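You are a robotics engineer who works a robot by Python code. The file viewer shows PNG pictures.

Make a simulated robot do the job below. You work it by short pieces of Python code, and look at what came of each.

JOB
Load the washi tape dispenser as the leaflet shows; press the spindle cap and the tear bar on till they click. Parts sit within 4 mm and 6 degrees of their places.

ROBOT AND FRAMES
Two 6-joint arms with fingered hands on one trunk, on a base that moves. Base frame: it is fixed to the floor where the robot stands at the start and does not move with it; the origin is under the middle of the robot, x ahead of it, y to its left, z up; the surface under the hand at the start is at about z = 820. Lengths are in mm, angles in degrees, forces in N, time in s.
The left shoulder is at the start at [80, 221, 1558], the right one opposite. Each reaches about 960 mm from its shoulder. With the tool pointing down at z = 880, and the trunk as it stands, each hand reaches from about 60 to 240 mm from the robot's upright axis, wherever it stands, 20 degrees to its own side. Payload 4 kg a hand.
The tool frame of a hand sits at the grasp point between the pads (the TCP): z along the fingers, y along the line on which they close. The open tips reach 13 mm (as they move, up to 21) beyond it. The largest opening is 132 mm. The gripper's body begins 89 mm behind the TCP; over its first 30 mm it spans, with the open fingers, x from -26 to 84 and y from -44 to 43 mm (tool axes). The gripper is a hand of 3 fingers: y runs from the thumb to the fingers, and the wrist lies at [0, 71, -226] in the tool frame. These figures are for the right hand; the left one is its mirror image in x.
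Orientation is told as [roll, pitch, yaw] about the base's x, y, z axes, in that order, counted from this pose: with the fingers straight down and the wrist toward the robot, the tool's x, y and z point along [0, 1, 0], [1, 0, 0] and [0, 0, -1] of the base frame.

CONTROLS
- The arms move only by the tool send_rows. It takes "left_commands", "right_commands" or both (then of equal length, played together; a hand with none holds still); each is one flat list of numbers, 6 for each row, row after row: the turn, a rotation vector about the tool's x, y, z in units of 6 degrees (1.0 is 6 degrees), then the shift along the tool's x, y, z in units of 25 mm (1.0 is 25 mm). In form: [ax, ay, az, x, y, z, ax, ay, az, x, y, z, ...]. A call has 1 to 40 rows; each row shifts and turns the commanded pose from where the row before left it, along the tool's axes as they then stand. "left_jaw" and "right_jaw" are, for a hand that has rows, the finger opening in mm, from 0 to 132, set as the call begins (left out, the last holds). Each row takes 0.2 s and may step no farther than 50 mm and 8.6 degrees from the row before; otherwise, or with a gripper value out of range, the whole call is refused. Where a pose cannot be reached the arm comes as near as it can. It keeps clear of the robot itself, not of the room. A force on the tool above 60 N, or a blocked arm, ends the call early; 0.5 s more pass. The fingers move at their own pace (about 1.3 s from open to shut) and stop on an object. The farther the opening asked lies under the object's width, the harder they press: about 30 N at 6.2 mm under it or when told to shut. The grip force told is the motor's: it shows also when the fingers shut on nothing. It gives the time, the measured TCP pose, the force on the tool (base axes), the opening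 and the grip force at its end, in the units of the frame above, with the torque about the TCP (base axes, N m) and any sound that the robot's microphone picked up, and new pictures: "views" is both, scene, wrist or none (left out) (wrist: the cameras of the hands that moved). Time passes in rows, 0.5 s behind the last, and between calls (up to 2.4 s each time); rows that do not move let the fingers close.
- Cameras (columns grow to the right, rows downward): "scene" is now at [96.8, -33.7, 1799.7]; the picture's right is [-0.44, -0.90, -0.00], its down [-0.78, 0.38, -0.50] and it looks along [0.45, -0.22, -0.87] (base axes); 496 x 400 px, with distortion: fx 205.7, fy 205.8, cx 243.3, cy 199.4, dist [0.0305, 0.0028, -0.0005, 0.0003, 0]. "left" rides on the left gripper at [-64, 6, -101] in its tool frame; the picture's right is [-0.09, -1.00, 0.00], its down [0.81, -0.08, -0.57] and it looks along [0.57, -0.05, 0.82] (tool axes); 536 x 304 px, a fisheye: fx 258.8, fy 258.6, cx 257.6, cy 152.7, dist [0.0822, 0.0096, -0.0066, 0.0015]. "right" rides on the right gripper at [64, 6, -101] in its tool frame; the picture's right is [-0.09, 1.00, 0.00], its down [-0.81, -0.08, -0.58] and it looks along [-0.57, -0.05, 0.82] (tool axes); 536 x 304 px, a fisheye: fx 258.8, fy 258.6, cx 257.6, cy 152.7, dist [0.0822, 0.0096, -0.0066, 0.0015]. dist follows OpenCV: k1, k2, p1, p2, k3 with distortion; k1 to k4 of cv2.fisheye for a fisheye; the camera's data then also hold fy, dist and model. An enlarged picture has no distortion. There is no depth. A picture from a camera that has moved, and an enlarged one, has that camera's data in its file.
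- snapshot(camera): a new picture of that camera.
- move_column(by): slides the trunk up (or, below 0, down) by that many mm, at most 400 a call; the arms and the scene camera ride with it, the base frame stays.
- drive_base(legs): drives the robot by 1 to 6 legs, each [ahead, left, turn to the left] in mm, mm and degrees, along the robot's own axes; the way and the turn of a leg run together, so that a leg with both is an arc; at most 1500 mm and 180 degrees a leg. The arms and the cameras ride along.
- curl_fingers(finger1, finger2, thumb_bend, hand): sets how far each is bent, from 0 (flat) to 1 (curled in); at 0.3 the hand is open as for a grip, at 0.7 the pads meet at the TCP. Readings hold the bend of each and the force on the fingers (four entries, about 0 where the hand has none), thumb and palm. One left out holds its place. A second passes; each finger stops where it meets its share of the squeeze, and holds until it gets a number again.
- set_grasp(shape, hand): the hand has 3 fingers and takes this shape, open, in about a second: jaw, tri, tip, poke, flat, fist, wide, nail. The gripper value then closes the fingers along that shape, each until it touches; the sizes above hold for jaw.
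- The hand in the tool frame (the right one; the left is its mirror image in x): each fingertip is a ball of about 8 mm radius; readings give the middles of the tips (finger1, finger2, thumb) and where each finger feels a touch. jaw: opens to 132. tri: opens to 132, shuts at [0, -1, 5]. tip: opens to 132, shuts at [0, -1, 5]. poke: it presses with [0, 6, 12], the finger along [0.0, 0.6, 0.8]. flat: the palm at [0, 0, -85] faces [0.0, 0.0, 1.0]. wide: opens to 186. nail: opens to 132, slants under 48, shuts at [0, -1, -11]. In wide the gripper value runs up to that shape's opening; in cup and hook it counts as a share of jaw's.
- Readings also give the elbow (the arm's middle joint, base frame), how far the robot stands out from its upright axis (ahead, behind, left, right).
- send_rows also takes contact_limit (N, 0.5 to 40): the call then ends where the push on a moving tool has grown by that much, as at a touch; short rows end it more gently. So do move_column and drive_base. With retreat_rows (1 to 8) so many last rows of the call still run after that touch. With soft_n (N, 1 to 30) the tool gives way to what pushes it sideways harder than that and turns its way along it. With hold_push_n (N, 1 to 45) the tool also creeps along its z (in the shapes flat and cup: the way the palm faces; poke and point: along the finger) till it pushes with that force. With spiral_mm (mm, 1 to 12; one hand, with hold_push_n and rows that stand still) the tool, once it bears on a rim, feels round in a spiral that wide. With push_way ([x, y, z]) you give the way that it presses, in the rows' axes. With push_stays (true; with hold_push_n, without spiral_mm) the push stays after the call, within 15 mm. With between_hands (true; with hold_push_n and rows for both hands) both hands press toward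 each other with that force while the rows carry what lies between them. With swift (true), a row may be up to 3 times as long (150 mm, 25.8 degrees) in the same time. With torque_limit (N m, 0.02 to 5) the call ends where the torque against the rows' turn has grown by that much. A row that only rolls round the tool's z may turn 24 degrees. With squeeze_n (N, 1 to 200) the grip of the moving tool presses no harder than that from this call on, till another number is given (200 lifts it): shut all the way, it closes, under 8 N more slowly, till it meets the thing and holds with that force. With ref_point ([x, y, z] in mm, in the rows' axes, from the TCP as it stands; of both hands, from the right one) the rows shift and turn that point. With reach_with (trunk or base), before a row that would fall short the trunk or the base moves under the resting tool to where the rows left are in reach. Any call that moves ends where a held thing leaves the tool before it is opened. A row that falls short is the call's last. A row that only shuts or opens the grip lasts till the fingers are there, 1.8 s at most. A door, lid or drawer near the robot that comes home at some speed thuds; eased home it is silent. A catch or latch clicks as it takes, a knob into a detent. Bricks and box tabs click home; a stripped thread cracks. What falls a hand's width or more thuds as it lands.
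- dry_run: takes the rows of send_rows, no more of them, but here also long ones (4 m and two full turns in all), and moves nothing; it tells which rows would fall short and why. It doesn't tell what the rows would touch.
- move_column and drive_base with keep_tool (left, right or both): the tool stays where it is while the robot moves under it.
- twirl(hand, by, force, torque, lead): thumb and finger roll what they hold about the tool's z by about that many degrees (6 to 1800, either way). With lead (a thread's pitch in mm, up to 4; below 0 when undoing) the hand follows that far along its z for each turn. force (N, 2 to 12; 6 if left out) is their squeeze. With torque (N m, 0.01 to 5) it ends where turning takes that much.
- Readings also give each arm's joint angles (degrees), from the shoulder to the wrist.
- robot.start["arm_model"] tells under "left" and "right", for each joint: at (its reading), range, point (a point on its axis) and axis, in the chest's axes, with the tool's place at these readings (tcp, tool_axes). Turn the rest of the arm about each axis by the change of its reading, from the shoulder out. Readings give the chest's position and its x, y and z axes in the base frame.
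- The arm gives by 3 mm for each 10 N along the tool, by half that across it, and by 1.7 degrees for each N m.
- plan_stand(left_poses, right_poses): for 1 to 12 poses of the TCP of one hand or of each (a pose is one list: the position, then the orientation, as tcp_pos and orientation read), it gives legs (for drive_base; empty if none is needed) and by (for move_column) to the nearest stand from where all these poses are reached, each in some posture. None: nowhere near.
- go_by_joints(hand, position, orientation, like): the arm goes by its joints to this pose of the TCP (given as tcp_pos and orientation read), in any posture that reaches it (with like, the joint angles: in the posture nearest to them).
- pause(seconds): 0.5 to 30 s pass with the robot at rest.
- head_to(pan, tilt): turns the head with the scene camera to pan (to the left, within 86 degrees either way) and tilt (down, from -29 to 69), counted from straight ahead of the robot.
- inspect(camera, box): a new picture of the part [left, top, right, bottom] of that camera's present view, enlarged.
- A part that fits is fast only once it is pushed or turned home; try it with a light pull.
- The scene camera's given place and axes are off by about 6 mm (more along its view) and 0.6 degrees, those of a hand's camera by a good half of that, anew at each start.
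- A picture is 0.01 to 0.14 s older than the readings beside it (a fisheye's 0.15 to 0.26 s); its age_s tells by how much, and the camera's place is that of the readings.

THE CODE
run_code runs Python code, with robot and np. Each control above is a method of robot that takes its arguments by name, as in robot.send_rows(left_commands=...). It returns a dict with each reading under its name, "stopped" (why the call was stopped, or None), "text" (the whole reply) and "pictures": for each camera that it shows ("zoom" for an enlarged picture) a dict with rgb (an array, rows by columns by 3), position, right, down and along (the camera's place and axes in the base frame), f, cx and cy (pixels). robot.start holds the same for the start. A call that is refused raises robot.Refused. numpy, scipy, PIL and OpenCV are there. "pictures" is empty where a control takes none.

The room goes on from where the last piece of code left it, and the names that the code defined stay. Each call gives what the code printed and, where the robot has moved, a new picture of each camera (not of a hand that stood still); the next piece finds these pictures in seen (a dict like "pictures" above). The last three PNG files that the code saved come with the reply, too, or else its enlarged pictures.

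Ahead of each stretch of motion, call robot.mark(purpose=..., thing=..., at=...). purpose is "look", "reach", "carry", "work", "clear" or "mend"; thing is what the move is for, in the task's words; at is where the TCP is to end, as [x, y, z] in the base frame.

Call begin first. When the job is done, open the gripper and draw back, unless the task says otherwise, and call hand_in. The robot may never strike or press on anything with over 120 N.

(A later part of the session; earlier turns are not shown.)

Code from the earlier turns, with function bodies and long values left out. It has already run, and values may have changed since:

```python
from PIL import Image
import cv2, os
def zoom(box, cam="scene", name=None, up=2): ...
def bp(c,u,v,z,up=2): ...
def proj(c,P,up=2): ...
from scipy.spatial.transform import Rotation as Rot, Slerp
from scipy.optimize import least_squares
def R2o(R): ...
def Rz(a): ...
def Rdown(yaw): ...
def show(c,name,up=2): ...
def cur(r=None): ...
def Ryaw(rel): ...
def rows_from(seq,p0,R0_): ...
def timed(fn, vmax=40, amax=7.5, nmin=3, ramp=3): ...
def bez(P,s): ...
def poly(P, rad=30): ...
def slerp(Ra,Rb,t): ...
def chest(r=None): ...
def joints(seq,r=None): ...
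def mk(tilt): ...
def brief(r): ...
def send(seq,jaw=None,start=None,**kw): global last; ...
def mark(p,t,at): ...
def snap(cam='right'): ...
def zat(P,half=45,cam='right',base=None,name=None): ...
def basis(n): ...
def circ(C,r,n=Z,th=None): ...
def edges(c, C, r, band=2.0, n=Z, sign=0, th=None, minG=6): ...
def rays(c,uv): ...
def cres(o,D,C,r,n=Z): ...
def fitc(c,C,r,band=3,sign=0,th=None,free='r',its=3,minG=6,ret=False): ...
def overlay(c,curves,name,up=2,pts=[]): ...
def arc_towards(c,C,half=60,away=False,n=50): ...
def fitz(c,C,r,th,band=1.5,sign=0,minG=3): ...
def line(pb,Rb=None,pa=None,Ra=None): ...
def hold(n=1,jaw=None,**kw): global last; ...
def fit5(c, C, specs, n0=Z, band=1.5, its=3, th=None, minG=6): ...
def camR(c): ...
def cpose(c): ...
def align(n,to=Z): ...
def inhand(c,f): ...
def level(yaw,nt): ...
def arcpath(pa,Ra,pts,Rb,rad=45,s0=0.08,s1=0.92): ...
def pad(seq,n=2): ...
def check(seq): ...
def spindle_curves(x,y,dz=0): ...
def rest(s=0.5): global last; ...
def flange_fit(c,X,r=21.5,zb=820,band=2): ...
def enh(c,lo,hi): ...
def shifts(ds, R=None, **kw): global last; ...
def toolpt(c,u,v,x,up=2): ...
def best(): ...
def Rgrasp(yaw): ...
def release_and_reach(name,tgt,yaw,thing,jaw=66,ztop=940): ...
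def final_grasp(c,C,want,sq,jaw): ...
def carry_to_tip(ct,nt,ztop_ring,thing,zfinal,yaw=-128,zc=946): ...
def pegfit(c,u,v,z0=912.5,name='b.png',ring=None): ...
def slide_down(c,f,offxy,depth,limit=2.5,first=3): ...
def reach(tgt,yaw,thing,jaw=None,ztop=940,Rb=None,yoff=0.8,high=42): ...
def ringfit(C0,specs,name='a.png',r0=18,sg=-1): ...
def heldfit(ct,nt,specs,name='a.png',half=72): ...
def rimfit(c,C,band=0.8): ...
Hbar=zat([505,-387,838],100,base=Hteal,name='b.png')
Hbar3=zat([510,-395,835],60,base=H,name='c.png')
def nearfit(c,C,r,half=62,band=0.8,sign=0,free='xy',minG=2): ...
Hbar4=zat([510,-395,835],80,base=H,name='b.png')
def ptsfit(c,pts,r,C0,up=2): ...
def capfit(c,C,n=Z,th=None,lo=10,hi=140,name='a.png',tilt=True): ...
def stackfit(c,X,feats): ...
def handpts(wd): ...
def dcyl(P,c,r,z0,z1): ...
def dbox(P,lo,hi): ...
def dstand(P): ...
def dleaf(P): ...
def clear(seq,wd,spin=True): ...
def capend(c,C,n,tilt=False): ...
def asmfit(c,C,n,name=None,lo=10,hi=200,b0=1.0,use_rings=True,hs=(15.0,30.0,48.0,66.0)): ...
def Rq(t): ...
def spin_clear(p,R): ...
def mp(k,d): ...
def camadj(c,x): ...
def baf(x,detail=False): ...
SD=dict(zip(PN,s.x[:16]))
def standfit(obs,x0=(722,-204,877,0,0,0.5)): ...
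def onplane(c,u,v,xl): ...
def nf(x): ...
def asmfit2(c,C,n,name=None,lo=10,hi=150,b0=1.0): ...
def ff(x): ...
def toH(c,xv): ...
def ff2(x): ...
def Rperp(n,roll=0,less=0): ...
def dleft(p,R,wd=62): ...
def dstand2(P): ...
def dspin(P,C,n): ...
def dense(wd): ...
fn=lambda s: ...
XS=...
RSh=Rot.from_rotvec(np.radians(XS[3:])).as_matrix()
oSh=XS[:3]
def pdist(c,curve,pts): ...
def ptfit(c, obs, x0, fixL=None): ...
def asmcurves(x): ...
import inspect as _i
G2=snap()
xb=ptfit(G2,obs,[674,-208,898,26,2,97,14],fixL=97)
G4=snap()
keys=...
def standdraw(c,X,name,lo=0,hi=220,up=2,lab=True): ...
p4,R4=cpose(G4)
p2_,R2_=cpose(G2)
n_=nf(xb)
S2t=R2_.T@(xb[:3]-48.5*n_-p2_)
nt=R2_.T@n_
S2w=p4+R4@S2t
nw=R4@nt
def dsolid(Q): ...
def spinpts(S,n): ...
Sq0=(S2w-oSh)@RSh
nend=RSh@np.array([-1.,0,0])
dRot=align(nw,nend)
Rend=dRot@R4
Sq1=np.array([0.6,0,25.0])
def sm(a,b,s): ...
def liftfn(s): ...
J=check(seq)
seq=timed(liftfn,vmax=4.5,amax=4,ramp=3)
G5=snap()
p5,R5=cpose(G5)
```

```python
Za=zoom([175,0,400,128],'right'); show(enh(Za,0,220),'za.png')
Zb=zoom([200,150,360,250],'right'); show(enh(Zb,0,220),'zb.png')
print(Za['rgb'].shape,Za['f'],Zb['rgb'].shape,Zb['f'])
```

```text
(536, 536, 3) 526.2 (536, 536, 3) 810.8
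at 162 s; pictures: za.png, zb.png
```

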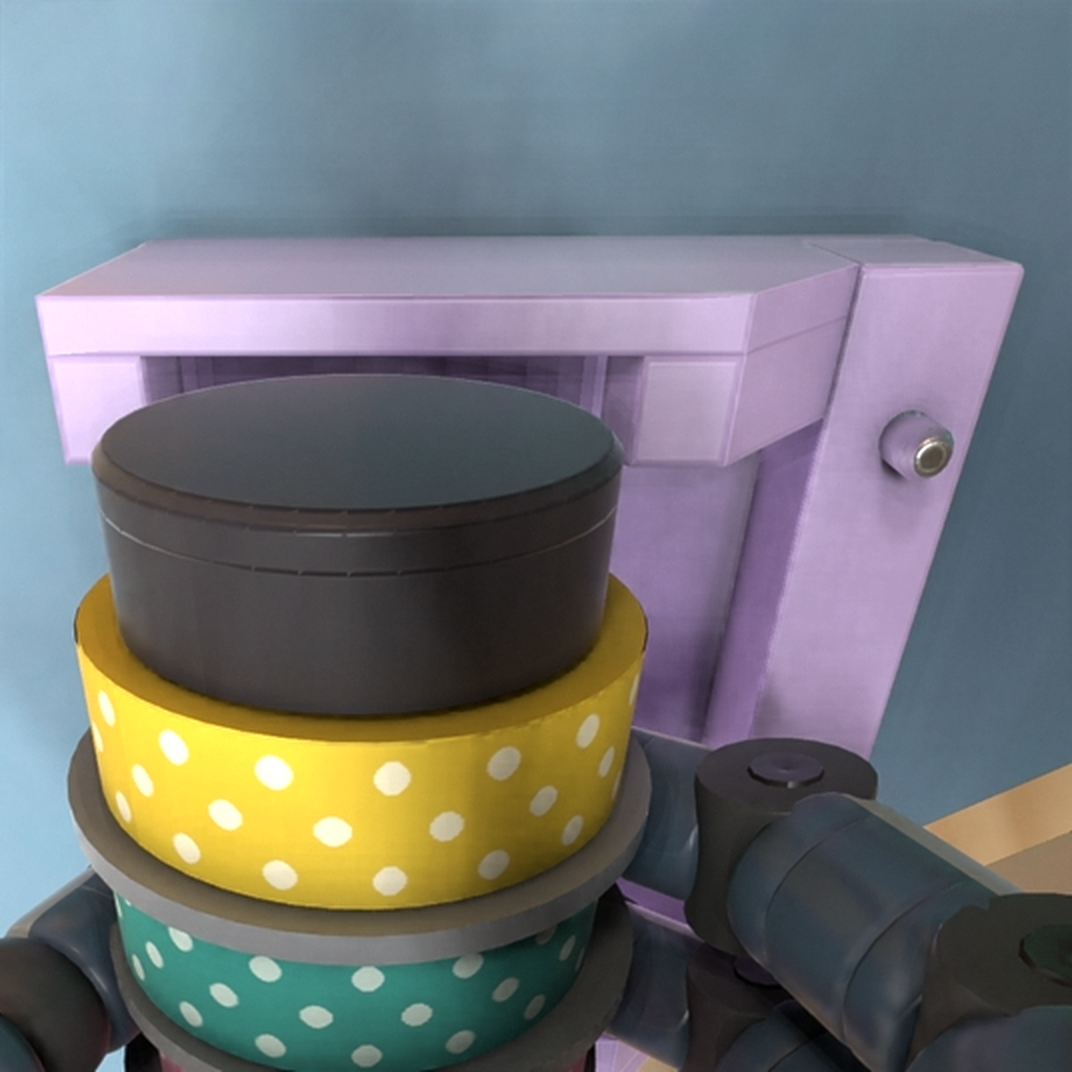

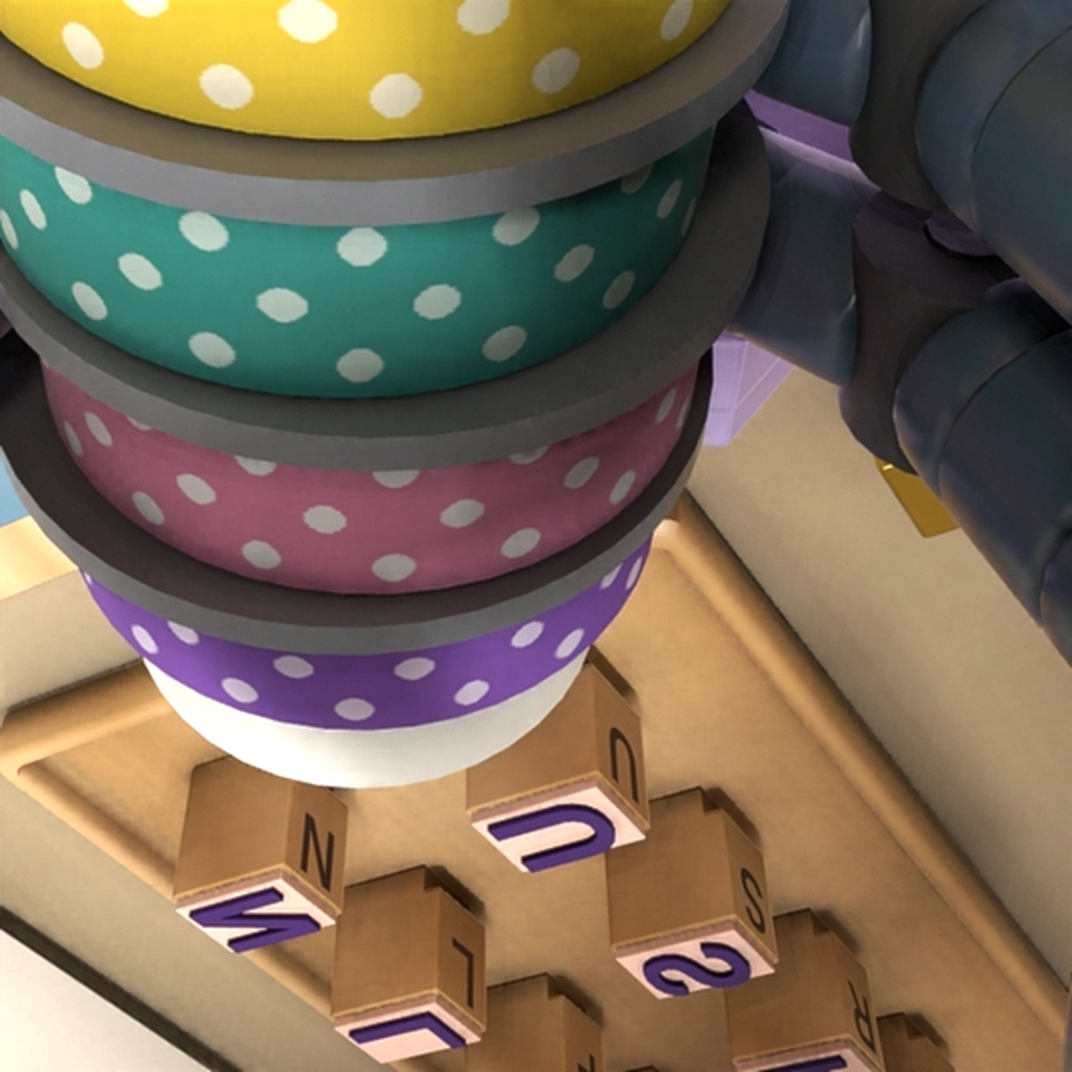

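```python
sa={'Aob':(35,295),'Aof':(753,292),'Apb':(46,356),'Apf':(745,355),'Aib':(66,463),'Aif':(727,465),'Alpb':(140,356),'Alpf':(643,356),'Alif':(633,464),'Awi':(861,264),'Awo':(1023,265),'Awii':(826,421),'Apin':(932,456)}
X5,e=standfit([(Za,sa),(Zb,{'Bof':(727,445)})]); print(X5,e)
o5=X5[:3]; RS5=Rot.from_rotvec(np.radians(X5[3:])).as_matrix()
def multifit(obs,x0,L=None):
    def f(x):
        n=nf(x); r=[(x[5]-(L or 97))/(0.05 if L else 3)]
        for c,h,rr,wt,pl in obs:
            hh=-x[5] if h=='fl' else h
            r+=list(wt*pdist(c,circ(x[:3]+n*hh,rr,n,np.linspace(0,2*np.pi,240,endpoint=False)),pl)/1.5)
        return np.array(r)
    s_=least_squares(f,x0,loss='soft_l1'); print('fit',s_.x,'mean px',np.abs(s_.fun[1:]).mean()*1.5); return s_.x
ob5=[(Za,1.2,19.85,1,[(370,374),(250,383),(150,408),(500,384),(580,410),(360,509),(250,502),(160,484),(470,503),(560,483),(102,447),(613,445)]),
     (Za,0,21,1,[(350,534),(250,526),(160,507),(460,528),(560,506),(91,458),(624,456)]),
     (Zb,'fl',21,1,[(370,787),(280,775),(200,738),(160,692),(460,773),(530,735),(572,688)])]
for L in (None,96,97):
    x5=multifit(ob5,[675,-206,903,0,1,97],L); n5=nf(x5)
    print(' cap top',(x5[:3]+1.2*n5-o5)@RS5,'flange',(x5[:3]-x5[5]*n5-o5)@RS5)
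x5=multifit(ob5,[675,-206,903,0,1,97]); n5=nf(x5)
overlay(enh(Za,0,220),[circ(x5[:3]+n5*1.2,19.85,n5),circ(x5[:3],21,n5)],'o1.png',pts=[o5+RS5@mp(k,SD) for k in sa])
overlay(enh(Zb,0,220),[circ(x5[:3]-n5*x5[5],21,n5)],'o2.png',pts=[o5+RS5@mp(k,SD) for k in ['Bof','Bpf','Bif','Bwi']])
```

```text
[ 722.54 -205.56  879.42   -0.18   -0.16    1.22] 1.2533017833120033
fit [ 674.85 -207.84  904.37    0.58    0.92   95.52] mean px 1.4012823409051107
 cap top [-48.86  -1.35  25.1 ] flange [47.85 -1.84 23.86]
fit [ 674.88 -207.85  904.22    0.65    0.91   96.  ] mean px 1.4287482524888993
 cap top [-48.83  -1.35  24.95] flange [48.35 -1.87 23.58]
fit [ 674.94 -207.85  903.88    0.79    0.87   96.99] mean px 1.5272991728937275
 cap top [-48.77  -1.35  24.6 ] flange [49.41 -1.94 22.99]
fit [ 674.85 -207.84  904.37    0.58    0.92   95.52] mean px 1.4012823409051107
at 162 s; pictures: o1.png, o2.png
```

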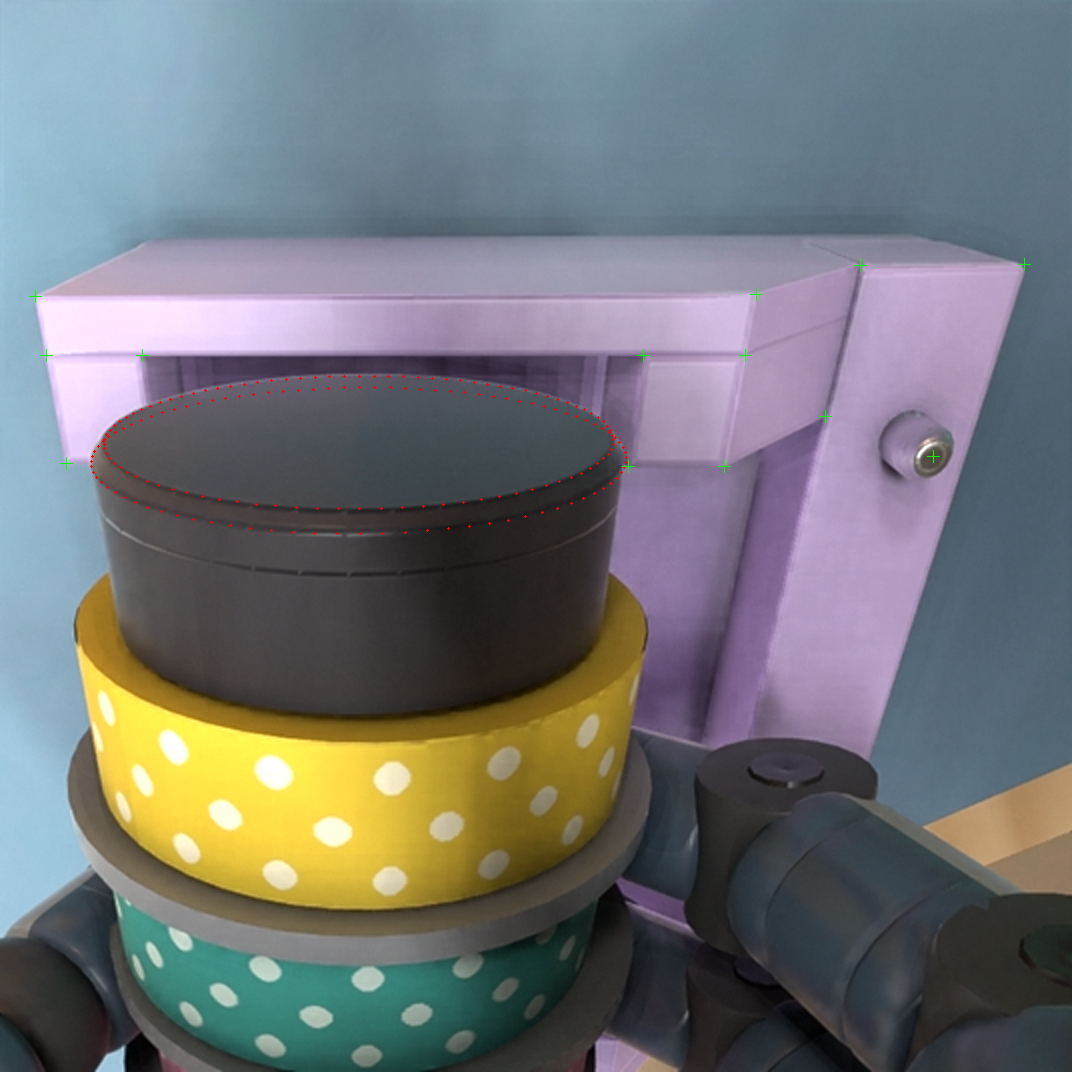

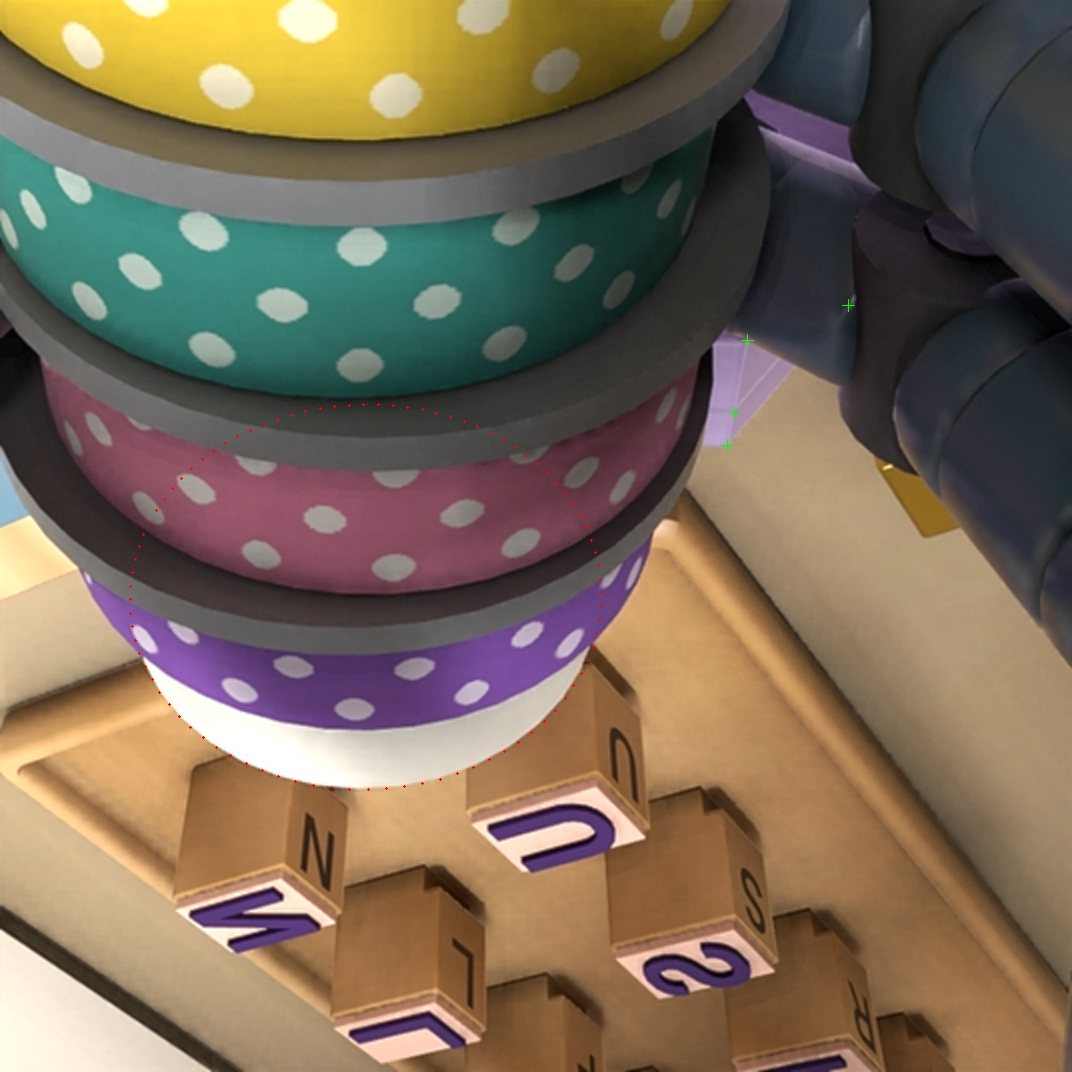

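```python
p5,R5=cpose(G5)
dz=[1.5,2.5,3.5,4.5,4.5,4.5,4.5,4,3,2,1.5,1,1]; dy=[0.4,0.5,0.4,0.3]+[0]*9
ds=[RS5@np.array([0,b,-a]) for a,b in zip(dz,dy)]
mark('carry','loaded spindle',p5+np.sum(ds,0))
r=shifts(ds+[np.zeros(3)]*2,R5,contact_limit=2.5)
G6=snap(); show(enh(G6,0,220),'g6.png'); print(cpose(G6)[0]-p5)
Za=zoom([175,0,400,128],'right'); show(enh(Za,0,220),'za.png')
```

```text
t 165.4 stopped stopped in row 14 (right hand): the force on the tool changed by as much as was asked; the commanded pose now lies on the row's line, as far along as the tool got 
 tcp [725.4, -203.8, 862.3] ori [-4.1, 3.4, 96.1] F [0.0, -0.3, -1.2] T [-0.03, -0.04, -0.02] 
 width 37.2 grip 13.3 tips [[12.0, 25.0, 5.2], [-12.9, 26.3, 4.9], [-0.4, -26.5, 3.8]] ff [5.5, 6.7, 0.0, 0.0, 13.8, 0.0] 
 q [-20.6, -15.6, 0.0, 94.3, -44.7, -71.6, -87.0] chest [459.1, 131.6, 1558.1]
  > right_touch: [[12.3, 23.0, 2.8], [-10.5, 23.4, 3.3], [0.2, -24.1, 3.5]]
  > right joints allow a turn about the tool's z of: [100.0, -60.0]
  > stopped in row 14 (right hand): the force on the tool changed by as much as was asked; the commanded pose now lies on the row's line, as far along as the tool got
[ -0.78   3.61 -37.5 ]
at 165 s; pictures: scene, right, g6.png, za.png
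```

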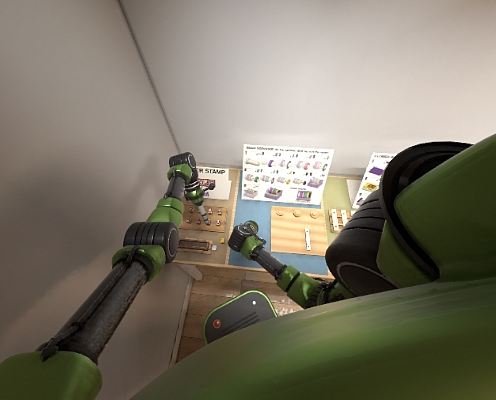

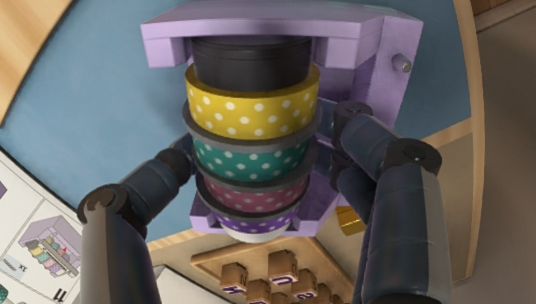

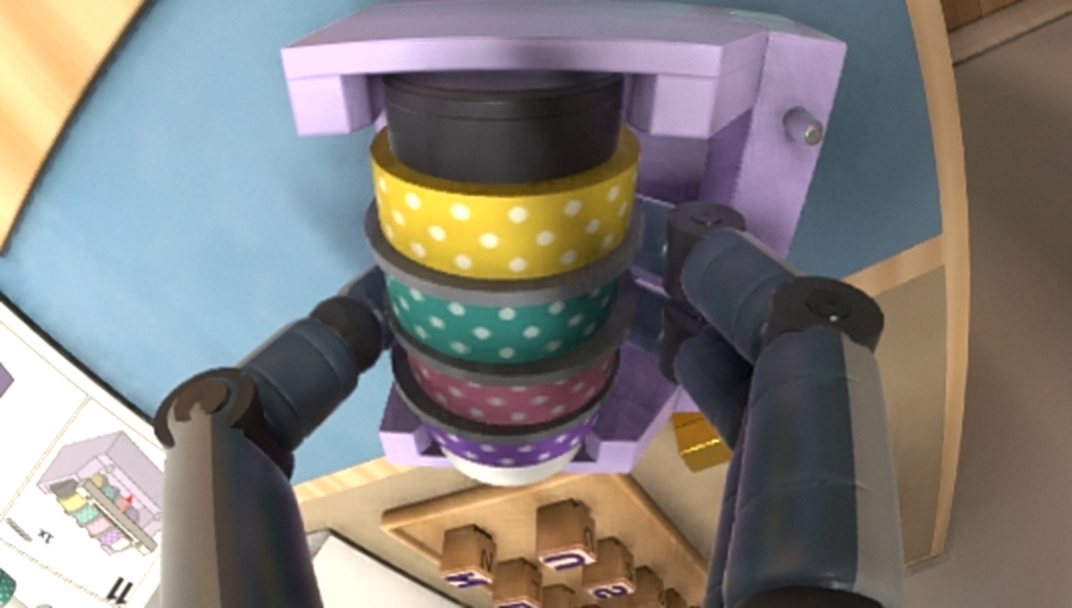

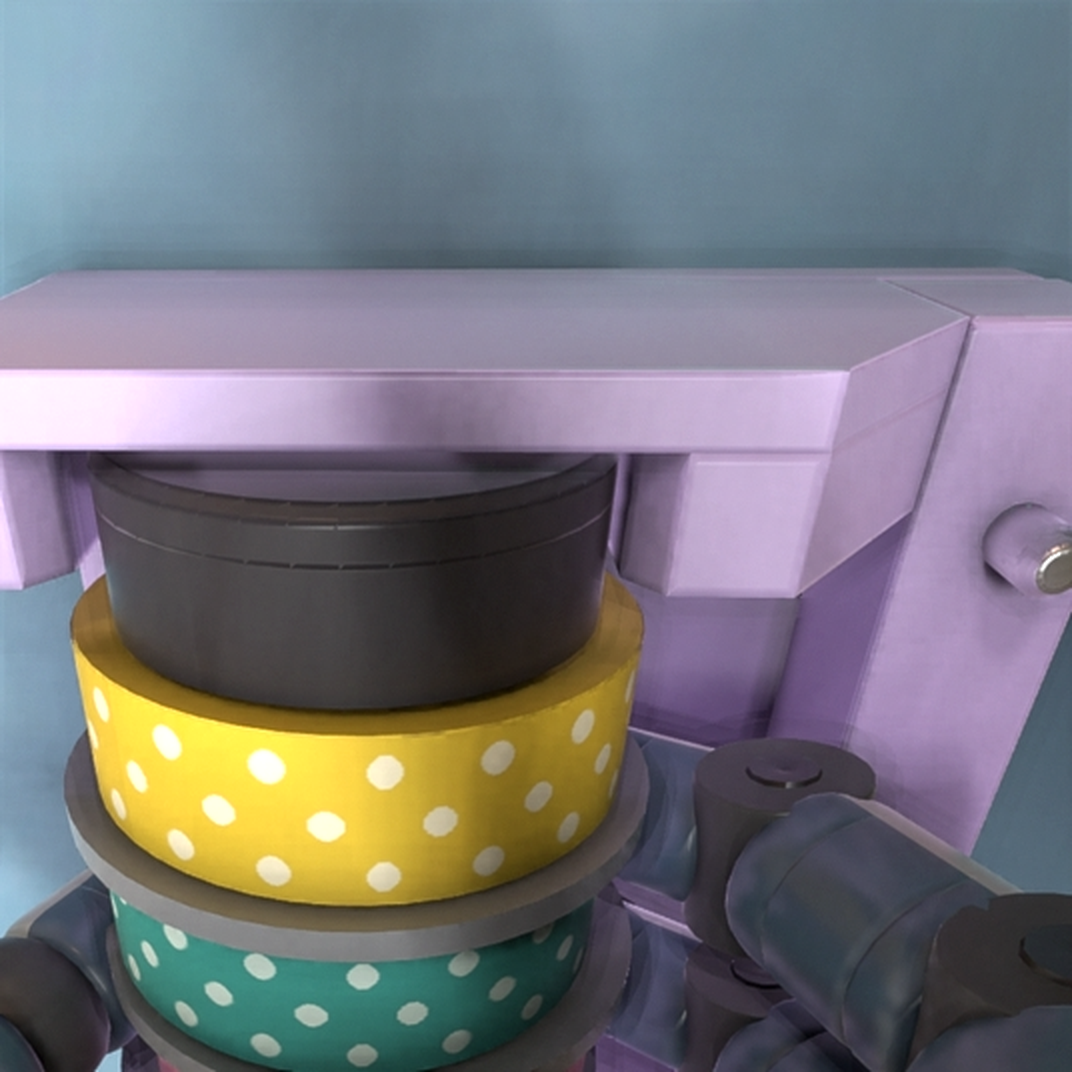

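```python
sg={'Aob':(280,47),'Aof':(722,46),'Aib':(298,134),'Aif':(708,138),'Awi':(769,32),'Awo':(846,44),'Apin':(813,132),'Bob':(385,463),'Bof':(631,473)}
sa={'Aof':(845,371),'Apf':(832,451),'Aif':(800,597),'Alpf':(690,453),'Awi':(972,318),'Apin':(1060,567)}
X6,e=standfit([(G6,sg),(Za,sa)]); print(X6,e)
o6=X6[:3]; RS6=Rot.from_rotvec(np.radians(X6[3:])).as_matrix()
ob6=[(Za,1.2,19.85,1,[(350,503),(250,496),(160,478),(460,498),(560,477)]),
     (Za,0,21,1,[(350,527),(250,520),(160,500),(460,521),(560,499),(88,456),(617,458)]),
     (G6,'fl',21,2,[(512,486),(470,477),(555,475),(445,457),(577,455)])]
x6=multifit(ob6,[675,-204,867,0,1,96],96); n6=nf(x6)
print(' cap top',(x6[:3]+1.2*n6-o6)@RS6,'flange',(x6[:3]-x6[5]*n6-o6)@RS6)
p6,R6=cpose(G6); print('TCP in stand',(p6-o6)@RS6)
for nm in ['Hbar','Hbar3','Hbar4']:
    h=globals()[nm]; print(nm,type(h),h['rgb'].shape if isinstance(h,dict) else '', h['position'] if isinstance(h,dict) else '')
show(Hbar4,'b4.png'); show(Hbar,'b1.png')
zoom([265,176,335,205],'scene','leaf.png')
```

```text
[ 721.35 -204.21  878.59   -0.33   -0.06    0.94] 1.3178316735377005
fit [ 674.2  -204.62  866.09   -0.36    0.88   96.  ] mean px 1.865725203684236
 cap top [-48.36   0.44 -12.46] flange [ 48.84   0.34 -11.95]
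TCP in stand [  2.86   1.43 -16.67]
Hbar <class 'dict'> (536, 536, 3) [ 438.1 -477.   952.6]
Hbar3 <class 'dict'> (536, 536, 3) [ 562.8 -585.8  953.9]
Hbar4 <class 'dict'> (536, 536, 3) [ 490.4 -546.7  951.2]
at 165 s; pictures: b4.png, b1.png, leaf.png
```

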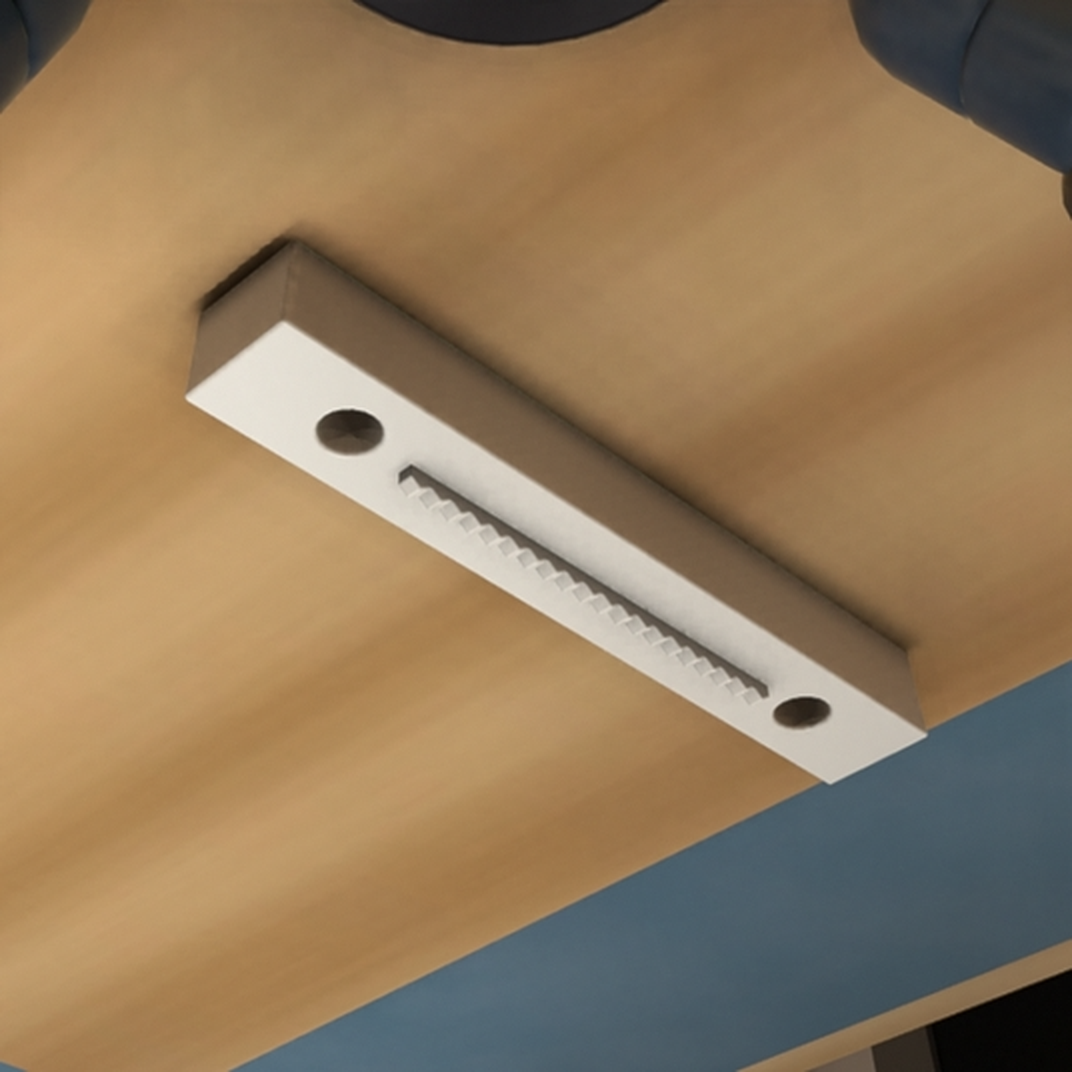

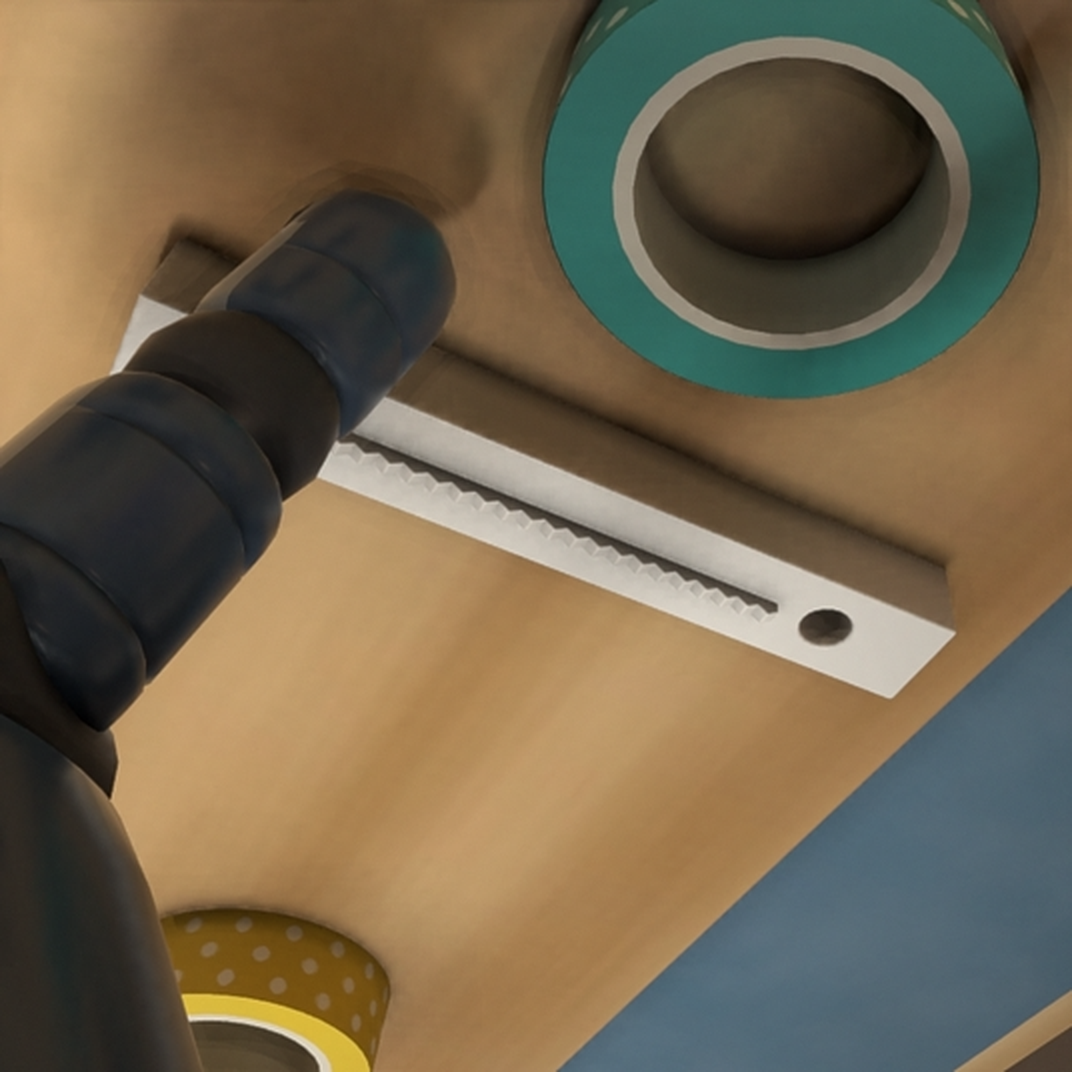

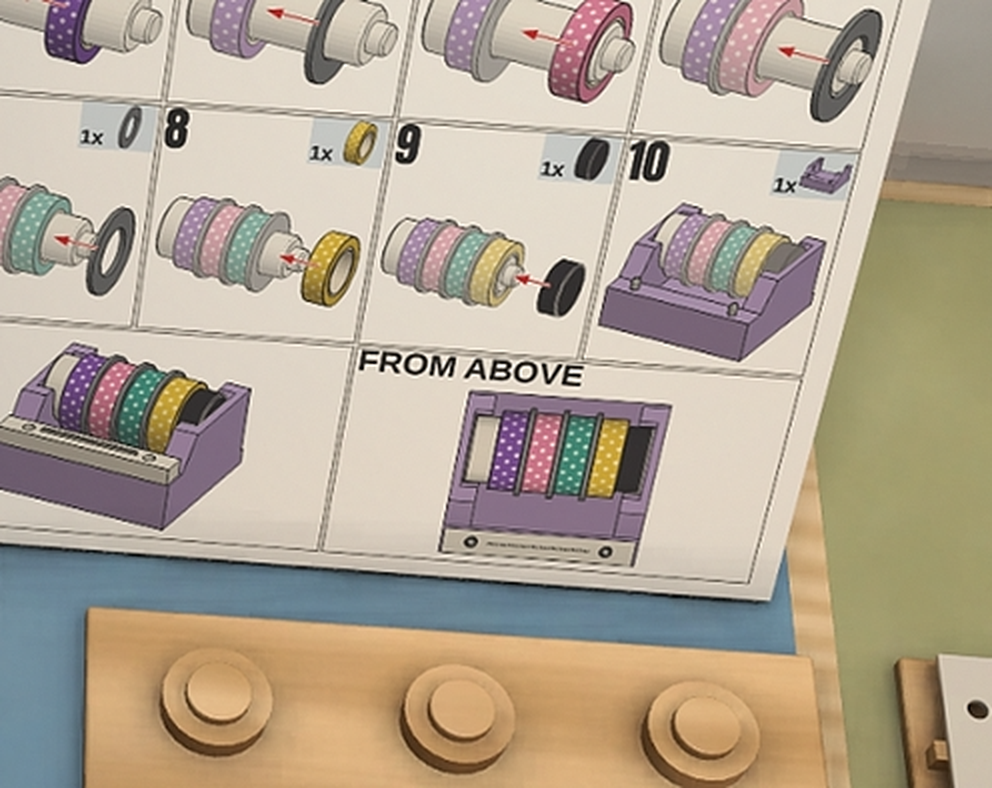

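```python
def barpt(k,d):
    L,Wd,Hh,hs=d
    if k[0]=='h': return np.array([{'p':1,'m':-1}[k[1]]*hs/2,0,0.])
    return np.array([{'p':1,'m':-1}[k[1]]*L/2,{'p':1,'m':-1}[k[2]]*Wd/2,0 if k[0]=='t' else -Hh])
print(bp(Hbar4,287,320,839.5),bp(Hbar4,186,398,839.5),bp(Hbar4,831,785,839.5),bp(Hbar4,928,735,839.5))
print(bp(Hbar,140,293,839.5),bp(Hbar,891,699,839.5),bp(Hbar,956,633,839.5))
show(Hbar3,'b3.png')
Zs=zoom([292,222,326,254],'scene','bs.png')
```

```text
[ 528.45 -435.12  839.5 ] [ 541.45 -425.89  839.5 ] [ 479.09 -337.6   839.5 ] [ 466.32 -347.19  839.5 ]
[ 530.16 -435.85  839.5 ] [ 481.51 -338.5   839.5 ] [ 468.66 -347.56  839.5 ]
at 165 s; pictures: b3.png, bs.png
```

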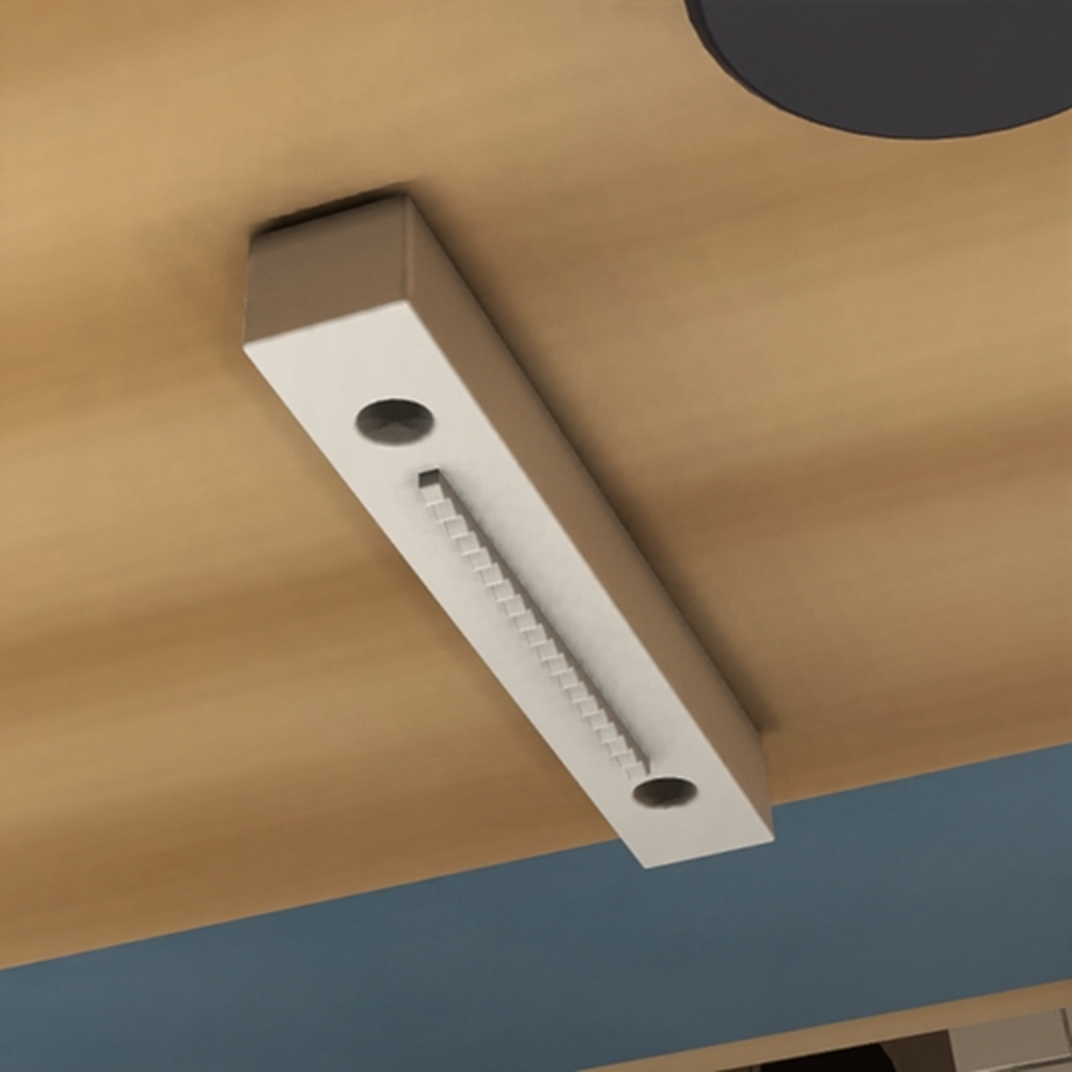

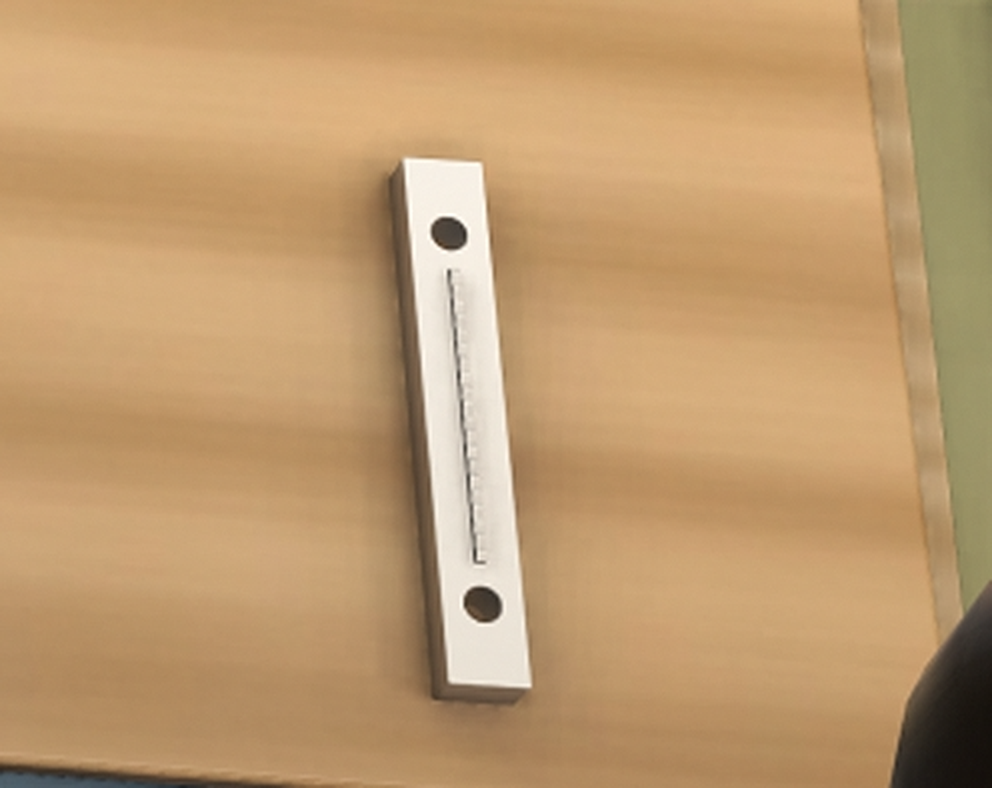

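```python
OB=[(Hbar4,dict(tpm=(287,320),tpp=(186,398),tmp=(831,785),tmm=(928,735),bpm=(295,238),bpp=(203,310),bmm=(908,650),hp=(350,431),hm=(803,712))),
    (Hbar,dict(tpm=(140,293),tmp=(891,699),tmm=(956,633),bpm=(178,240),bmm=(947,570),hm=(826,627))),
    (Hbar3,dict(tpm=(408,299),tpp=(244,347),tmp=(646,868),tmm=(774,839),bpm=(409,191),bpp=(251,238),bmm=(761,738),hp=(395,421),hm=(665,792)))]
def f(x):
    r=[(x[7]-76)/0.05]
    for i,(c,pts) in enumerate(OB):
        off=x[8+6*i:11+6*i]; rv=x[11+6*i:14+6*i]
        r+=list(off/1.0)+list(rv/0.15)
        Rb=Rot.from_rotvec(np.radians(rv)).as_matrix()@Rz(x[3])
        P=np.array([x[:3]+off+Rb@barpt(k,x[4:8]) for k in pts])
        r+=list(((proj(c,P)-np.array(list(pts.values())))/1.5).ravel())
    return np.array(r)
s=least_squares(f,np.r_[504,-386,839,-55,110,16,12,76,np.zeros(18)],loss='soft_l1'); print(s.x[:8],s.x[8:].reshape(3,6),np.abs(s.fun).mean())
BD=s.x[4:8].copy(); Bc=s.x[:3].copy(); Byaw=s.x[3]
print([bp(Zs,u,v,Bc[2]) for u,v in [(449,233),(483,604)]])
```

```text
[ 505.5  -387.16  840.41  -55.04  107.35   15.64   11.51   76.  ] [[-1.81 -0.51 -0.15 -0.09 -0.04  0.17]
 [ 0.19 -0.31 -0.52  0.   -0.02  0.01]
 [ 0.95  1.14  0.77  0.1   0.02 -0.24]] 0.5852802986069128
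[array([ 519.33, -422.16,  840.41]), array([ 475.68, -360.01,  840.41])]
at 165 s; pictures: none, as the robot has not moved
```

```python
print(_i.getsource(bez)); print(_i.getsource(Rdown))
def profile(fn,v0,vmax,v1,acc):
    S=np.linspace(0,1,601); P=np.array([fn(s)[0] for s in S]); c=np.r_[0,np.cumsum(np.linalg.norm(np.diff(P,axis=0),axis=1))]; L=c[-1]
    n=2
    while True:
        v=np.array([min(vmax,v0+acc*i,v1+acc*(n-1-i)) for i in range(n)],float)
        if v.sum()>=L: break
        n+=1
    cs=np.cumsum(v)/v.sum()*L
    return [fn(float(np.interp(x,c,S))) for x in cs]
def cub(a,b,c,d): return lambda s:(1-s)**3*a+3*(1-s)**2*s*b+3*(1-s)*s*s*c+s**3*d
Rbar=Rdown(Byaw+90); 
phov=np.array([Bc[0],Bc[1],870.0])
P0=p6+[0,0,42]; cv=cub(P0,P0+[0,0,62],phov+[25,20,80],phov)
fn=lambda s:(cv(s),slerp(R6,Rbar,sm(0.08,0.95,s)))
seq=[(p6+[0,0,z],R6) for z in (0,0,3,9,18,29,42)]+profile(fn,15,38,5,8)
J=check(seq)
Cs=x6[:3]
oSh,RSh=o6,RS6
for (p,R),q in zip(seq,J):
    hp=handpts(60); P=p+hp[:,:3]@R.T
    print(p,R2o(R)[2].round(0),'stand %.0f spin %.1f left %.0f'%((dstand2(P)-hp[:,3]).min(),(dspin(P,Cs,n6)-hp[:,3]).min(),np.min(dleft(p,R))),q[:6].round(0))
```

```text
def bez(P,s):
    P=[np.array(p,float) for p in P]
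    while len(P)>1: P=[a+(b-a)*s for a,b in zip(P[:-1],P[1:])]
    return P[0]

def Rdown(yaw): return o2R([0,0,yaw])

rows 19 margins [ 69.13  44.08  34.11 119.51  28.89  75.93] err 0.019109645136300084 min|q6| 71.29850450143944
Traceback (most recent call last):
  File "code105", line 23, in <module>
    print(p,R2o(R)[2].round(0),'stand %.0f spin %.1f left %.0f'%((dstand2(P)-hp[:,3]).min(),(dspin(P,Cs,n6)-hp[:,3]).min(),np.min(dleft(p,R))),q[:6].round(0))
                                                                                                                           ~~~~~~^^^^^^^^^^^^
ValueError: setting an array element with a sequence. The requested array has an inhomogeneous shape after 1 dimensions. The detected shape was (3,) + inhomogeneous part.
at 165 s; pictures: none, as the robot has not moved
```

```python
for (p,R),q in zip(seq,J):
    hp=handpts(60); P=p+hp[:,:3]@R.T
    print(p,R2o(R)[2].round(0),'stand %.0f spin %.1f left %.0f'%((dstand2(P)-hp[:,3]).min(),(dspin(P,Cs,n6)-hp[:,3]).min(),dleft(p,R)[0]),q[:6].round(0))
```

```text
[ 724.21 -202.83  861.92] 96.0 stand -1 spin 2.0 left 138 [-20. -15.  94. -44. -71. -87.]
[ 724.21 -202.83  861.92] 96.0 stand -1 spin 2.0 left 138 [-20. -15.  94. -44. -71. -87.]
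[ 724.21 -202.83  864.92] 96.0 stand 1 spin 1.6 left 138 [-20. -16.  95. -44. -72. -88.]
[ 724.21 -202.83  870.92] 96.0 stand 4 spin 1.4 left 140 [-20. -16.  96. -44. -72. -89.]
[ 724.21 -202.83  879.92] 96.0 stand 11 spin 1.9 left 142 [-20. -16.  98. -44. -73. -90.]
[ 724.21 -202.83  890.92] 96.0 stand 20 spin 4.9 left 142 [-20. -17. 100. -43. -75. -91.]
[ 724.21 -202.83  903.92] 96.0 stand 25 spin 11.6 left 141 [-20. -17. 103. -43. -76. -92.]
[ 720.46 -206.    917.67] 96.0 stand 31 spin 18.9 left 144 [-19. -18. 106. -43. -77. -94.]
[ 706.31 -218.    930.59] 94.0 stand 37 spin 26.4 left 157 [-16. -19. 109. -42. -79. -96.]
[ 683.71 -237.15  938.64] 87.0 stand 44 spin 30.4 left 178 [-12. -21. 112. -42. -81. -96.]
[ 655.06 -261.41  941.79] 78.0 stand 49 spin 41.9 left 200 [ -4. -22. 113. -41. -83. -95.]
[ 626.29 -285.75  940.45] 68.0 stand 52 spin 59.2 left 213 [  3. -22. 113. -41. -85. -94.]
[ 597.74 -309.87  935.47] 58.0 stand 70 spin 83.9 left 229 [ 12. -21. 112. -41. -86. -93.]
[ 569.71 -333.52  926.76] 49.0 stand 97 spin 111.9 left 248 [ 20. -20. 109. -40. -86. -92.]
[ 543.43 -355.62  913.84] 41.0 stand 121 spin 136.3 left 271 [ 28. -18. 106. -40. -86. -91.]
[ 524.42 -371.54  899.31] 37.0 stand 139 spin 154.9 left 290 [ 33. -16. 102. -40. -84. -91.]
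[ 512.67 -381.3   885.19] 35.0 stand 150 spin 165.9 left 302 [ 36. -15.  98. -40. -81. -90.]
[ 507.11 -385.86  874.51] 35.0 stand 155 spin 170.1 left 309 [ 37. -14.  96. -40. -79. -90.]
[ 505.5  -387.16  870.  ] 35.0 stand 155 spin 170.9 left 311 [ 38. -14.  95. -41. -78. -90.]
at 165 s; pictures: none, as the robot has not moved
```

```python
mark('reach','tear bar',phov)
r=send(pad(seq,2),jaw=58,start=(p6,R6))
G7=snap(); show(G7,'g7.png'); print(cpose(G7)[0],R2o(cpose(G7)[1]))
zoom([224,222,270,262],'scene','sc.png')
```

```text
Traceback (most recent call last):
  File "code107", line 3, in <module>
    r=send(pad(seq,2),jaw=58,start=(p6,R6))
  File "code17", line 11, in send
    r=robot.send_rows(**a); last=r; brief(r); return r
Refused: row 11 steps farther than a row can; nothing moved
at 165 s; pictures: scene
```

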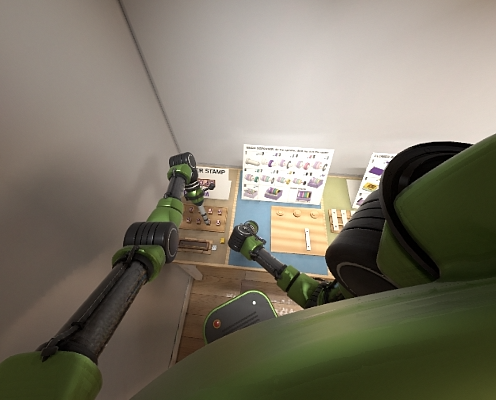

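```python
fn=lambda s:(cv(s),slerp(R6,Rbar,0.5*s+0.5*sm(0.0,1.0,s)))
seq=[(p6+[0,0,z],R6) for z in (0,0,3,9,18,29,42)]+profile(fn,14,34,5,8)
st=[np.degrees(np.linalg.norm(Rot.from_matrix(a[1].T@b[1]).as_rotvec())) for a,b in zip(seq[:-1],seq[1:])]; print(np.round(st,1))
cl=[]
for p,R in seq:
    hp=handpts(58); P=p+hp[:,:3]@R.T; cl.append((dspin(P,Cs,n6)-hp[:,3]).min())
print(np.round(cl,1))
assert max(st)<8.5
mark('reach','tear bar',phov)
r=send(pad(seq,2),jaw=58,start=(p6,R6))
G7=snap(); show(G7,'g7.png'); print(cpose(G7)[0],R2o(cpose(G7)[1]))
zoom([224,222,270,262],'scene','sc.png')
```

```text
[0.  0.  0.  0.  0.  0.  2.8 5.  6.4 6.7 6.4 6.2 6.  5.9 5.8 4.8 3.2 1.8 0.6]
[  1.    1.    0.6   0.4   1.    4.1  10.8  18.4  25.   29.3  38.6  52.3  70.3  93.2 116.1 139.2 156.6 166.5 170.1 170.8]
t 170.8 stopped None 
 tcp [506.3, -387.7, 868.8] ori [-0.2, -0.1, 34.9] F [-0.6, 0.1, -0.4] T [-0.01, -0.02, 0.02] 
 width 58.0 grip 0.0 tips [[11.6, 36.9, 5.6], [-11.3, 36.8, 5.3], [0.2, -37.7, 3.8]] ff [0.1, 0.1, 0.1, 0.0, 0.0, 0.1] 
 q [37.7, -14.4, 0.0, 95.6, -40.6, -78.2, -89.9] chest [457.6, 132.2, 1558.7]
  > right_mean force: [-0.08, -0.23, -0.09]
  > right joints allow a turn about the tool's z of: [70.0, -60.0]
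[ 505.91 -387.24  870.96] [-0.32 -0.01 34.92]
at 171 s; pictures: scene, right, g7.png, sc.png
```

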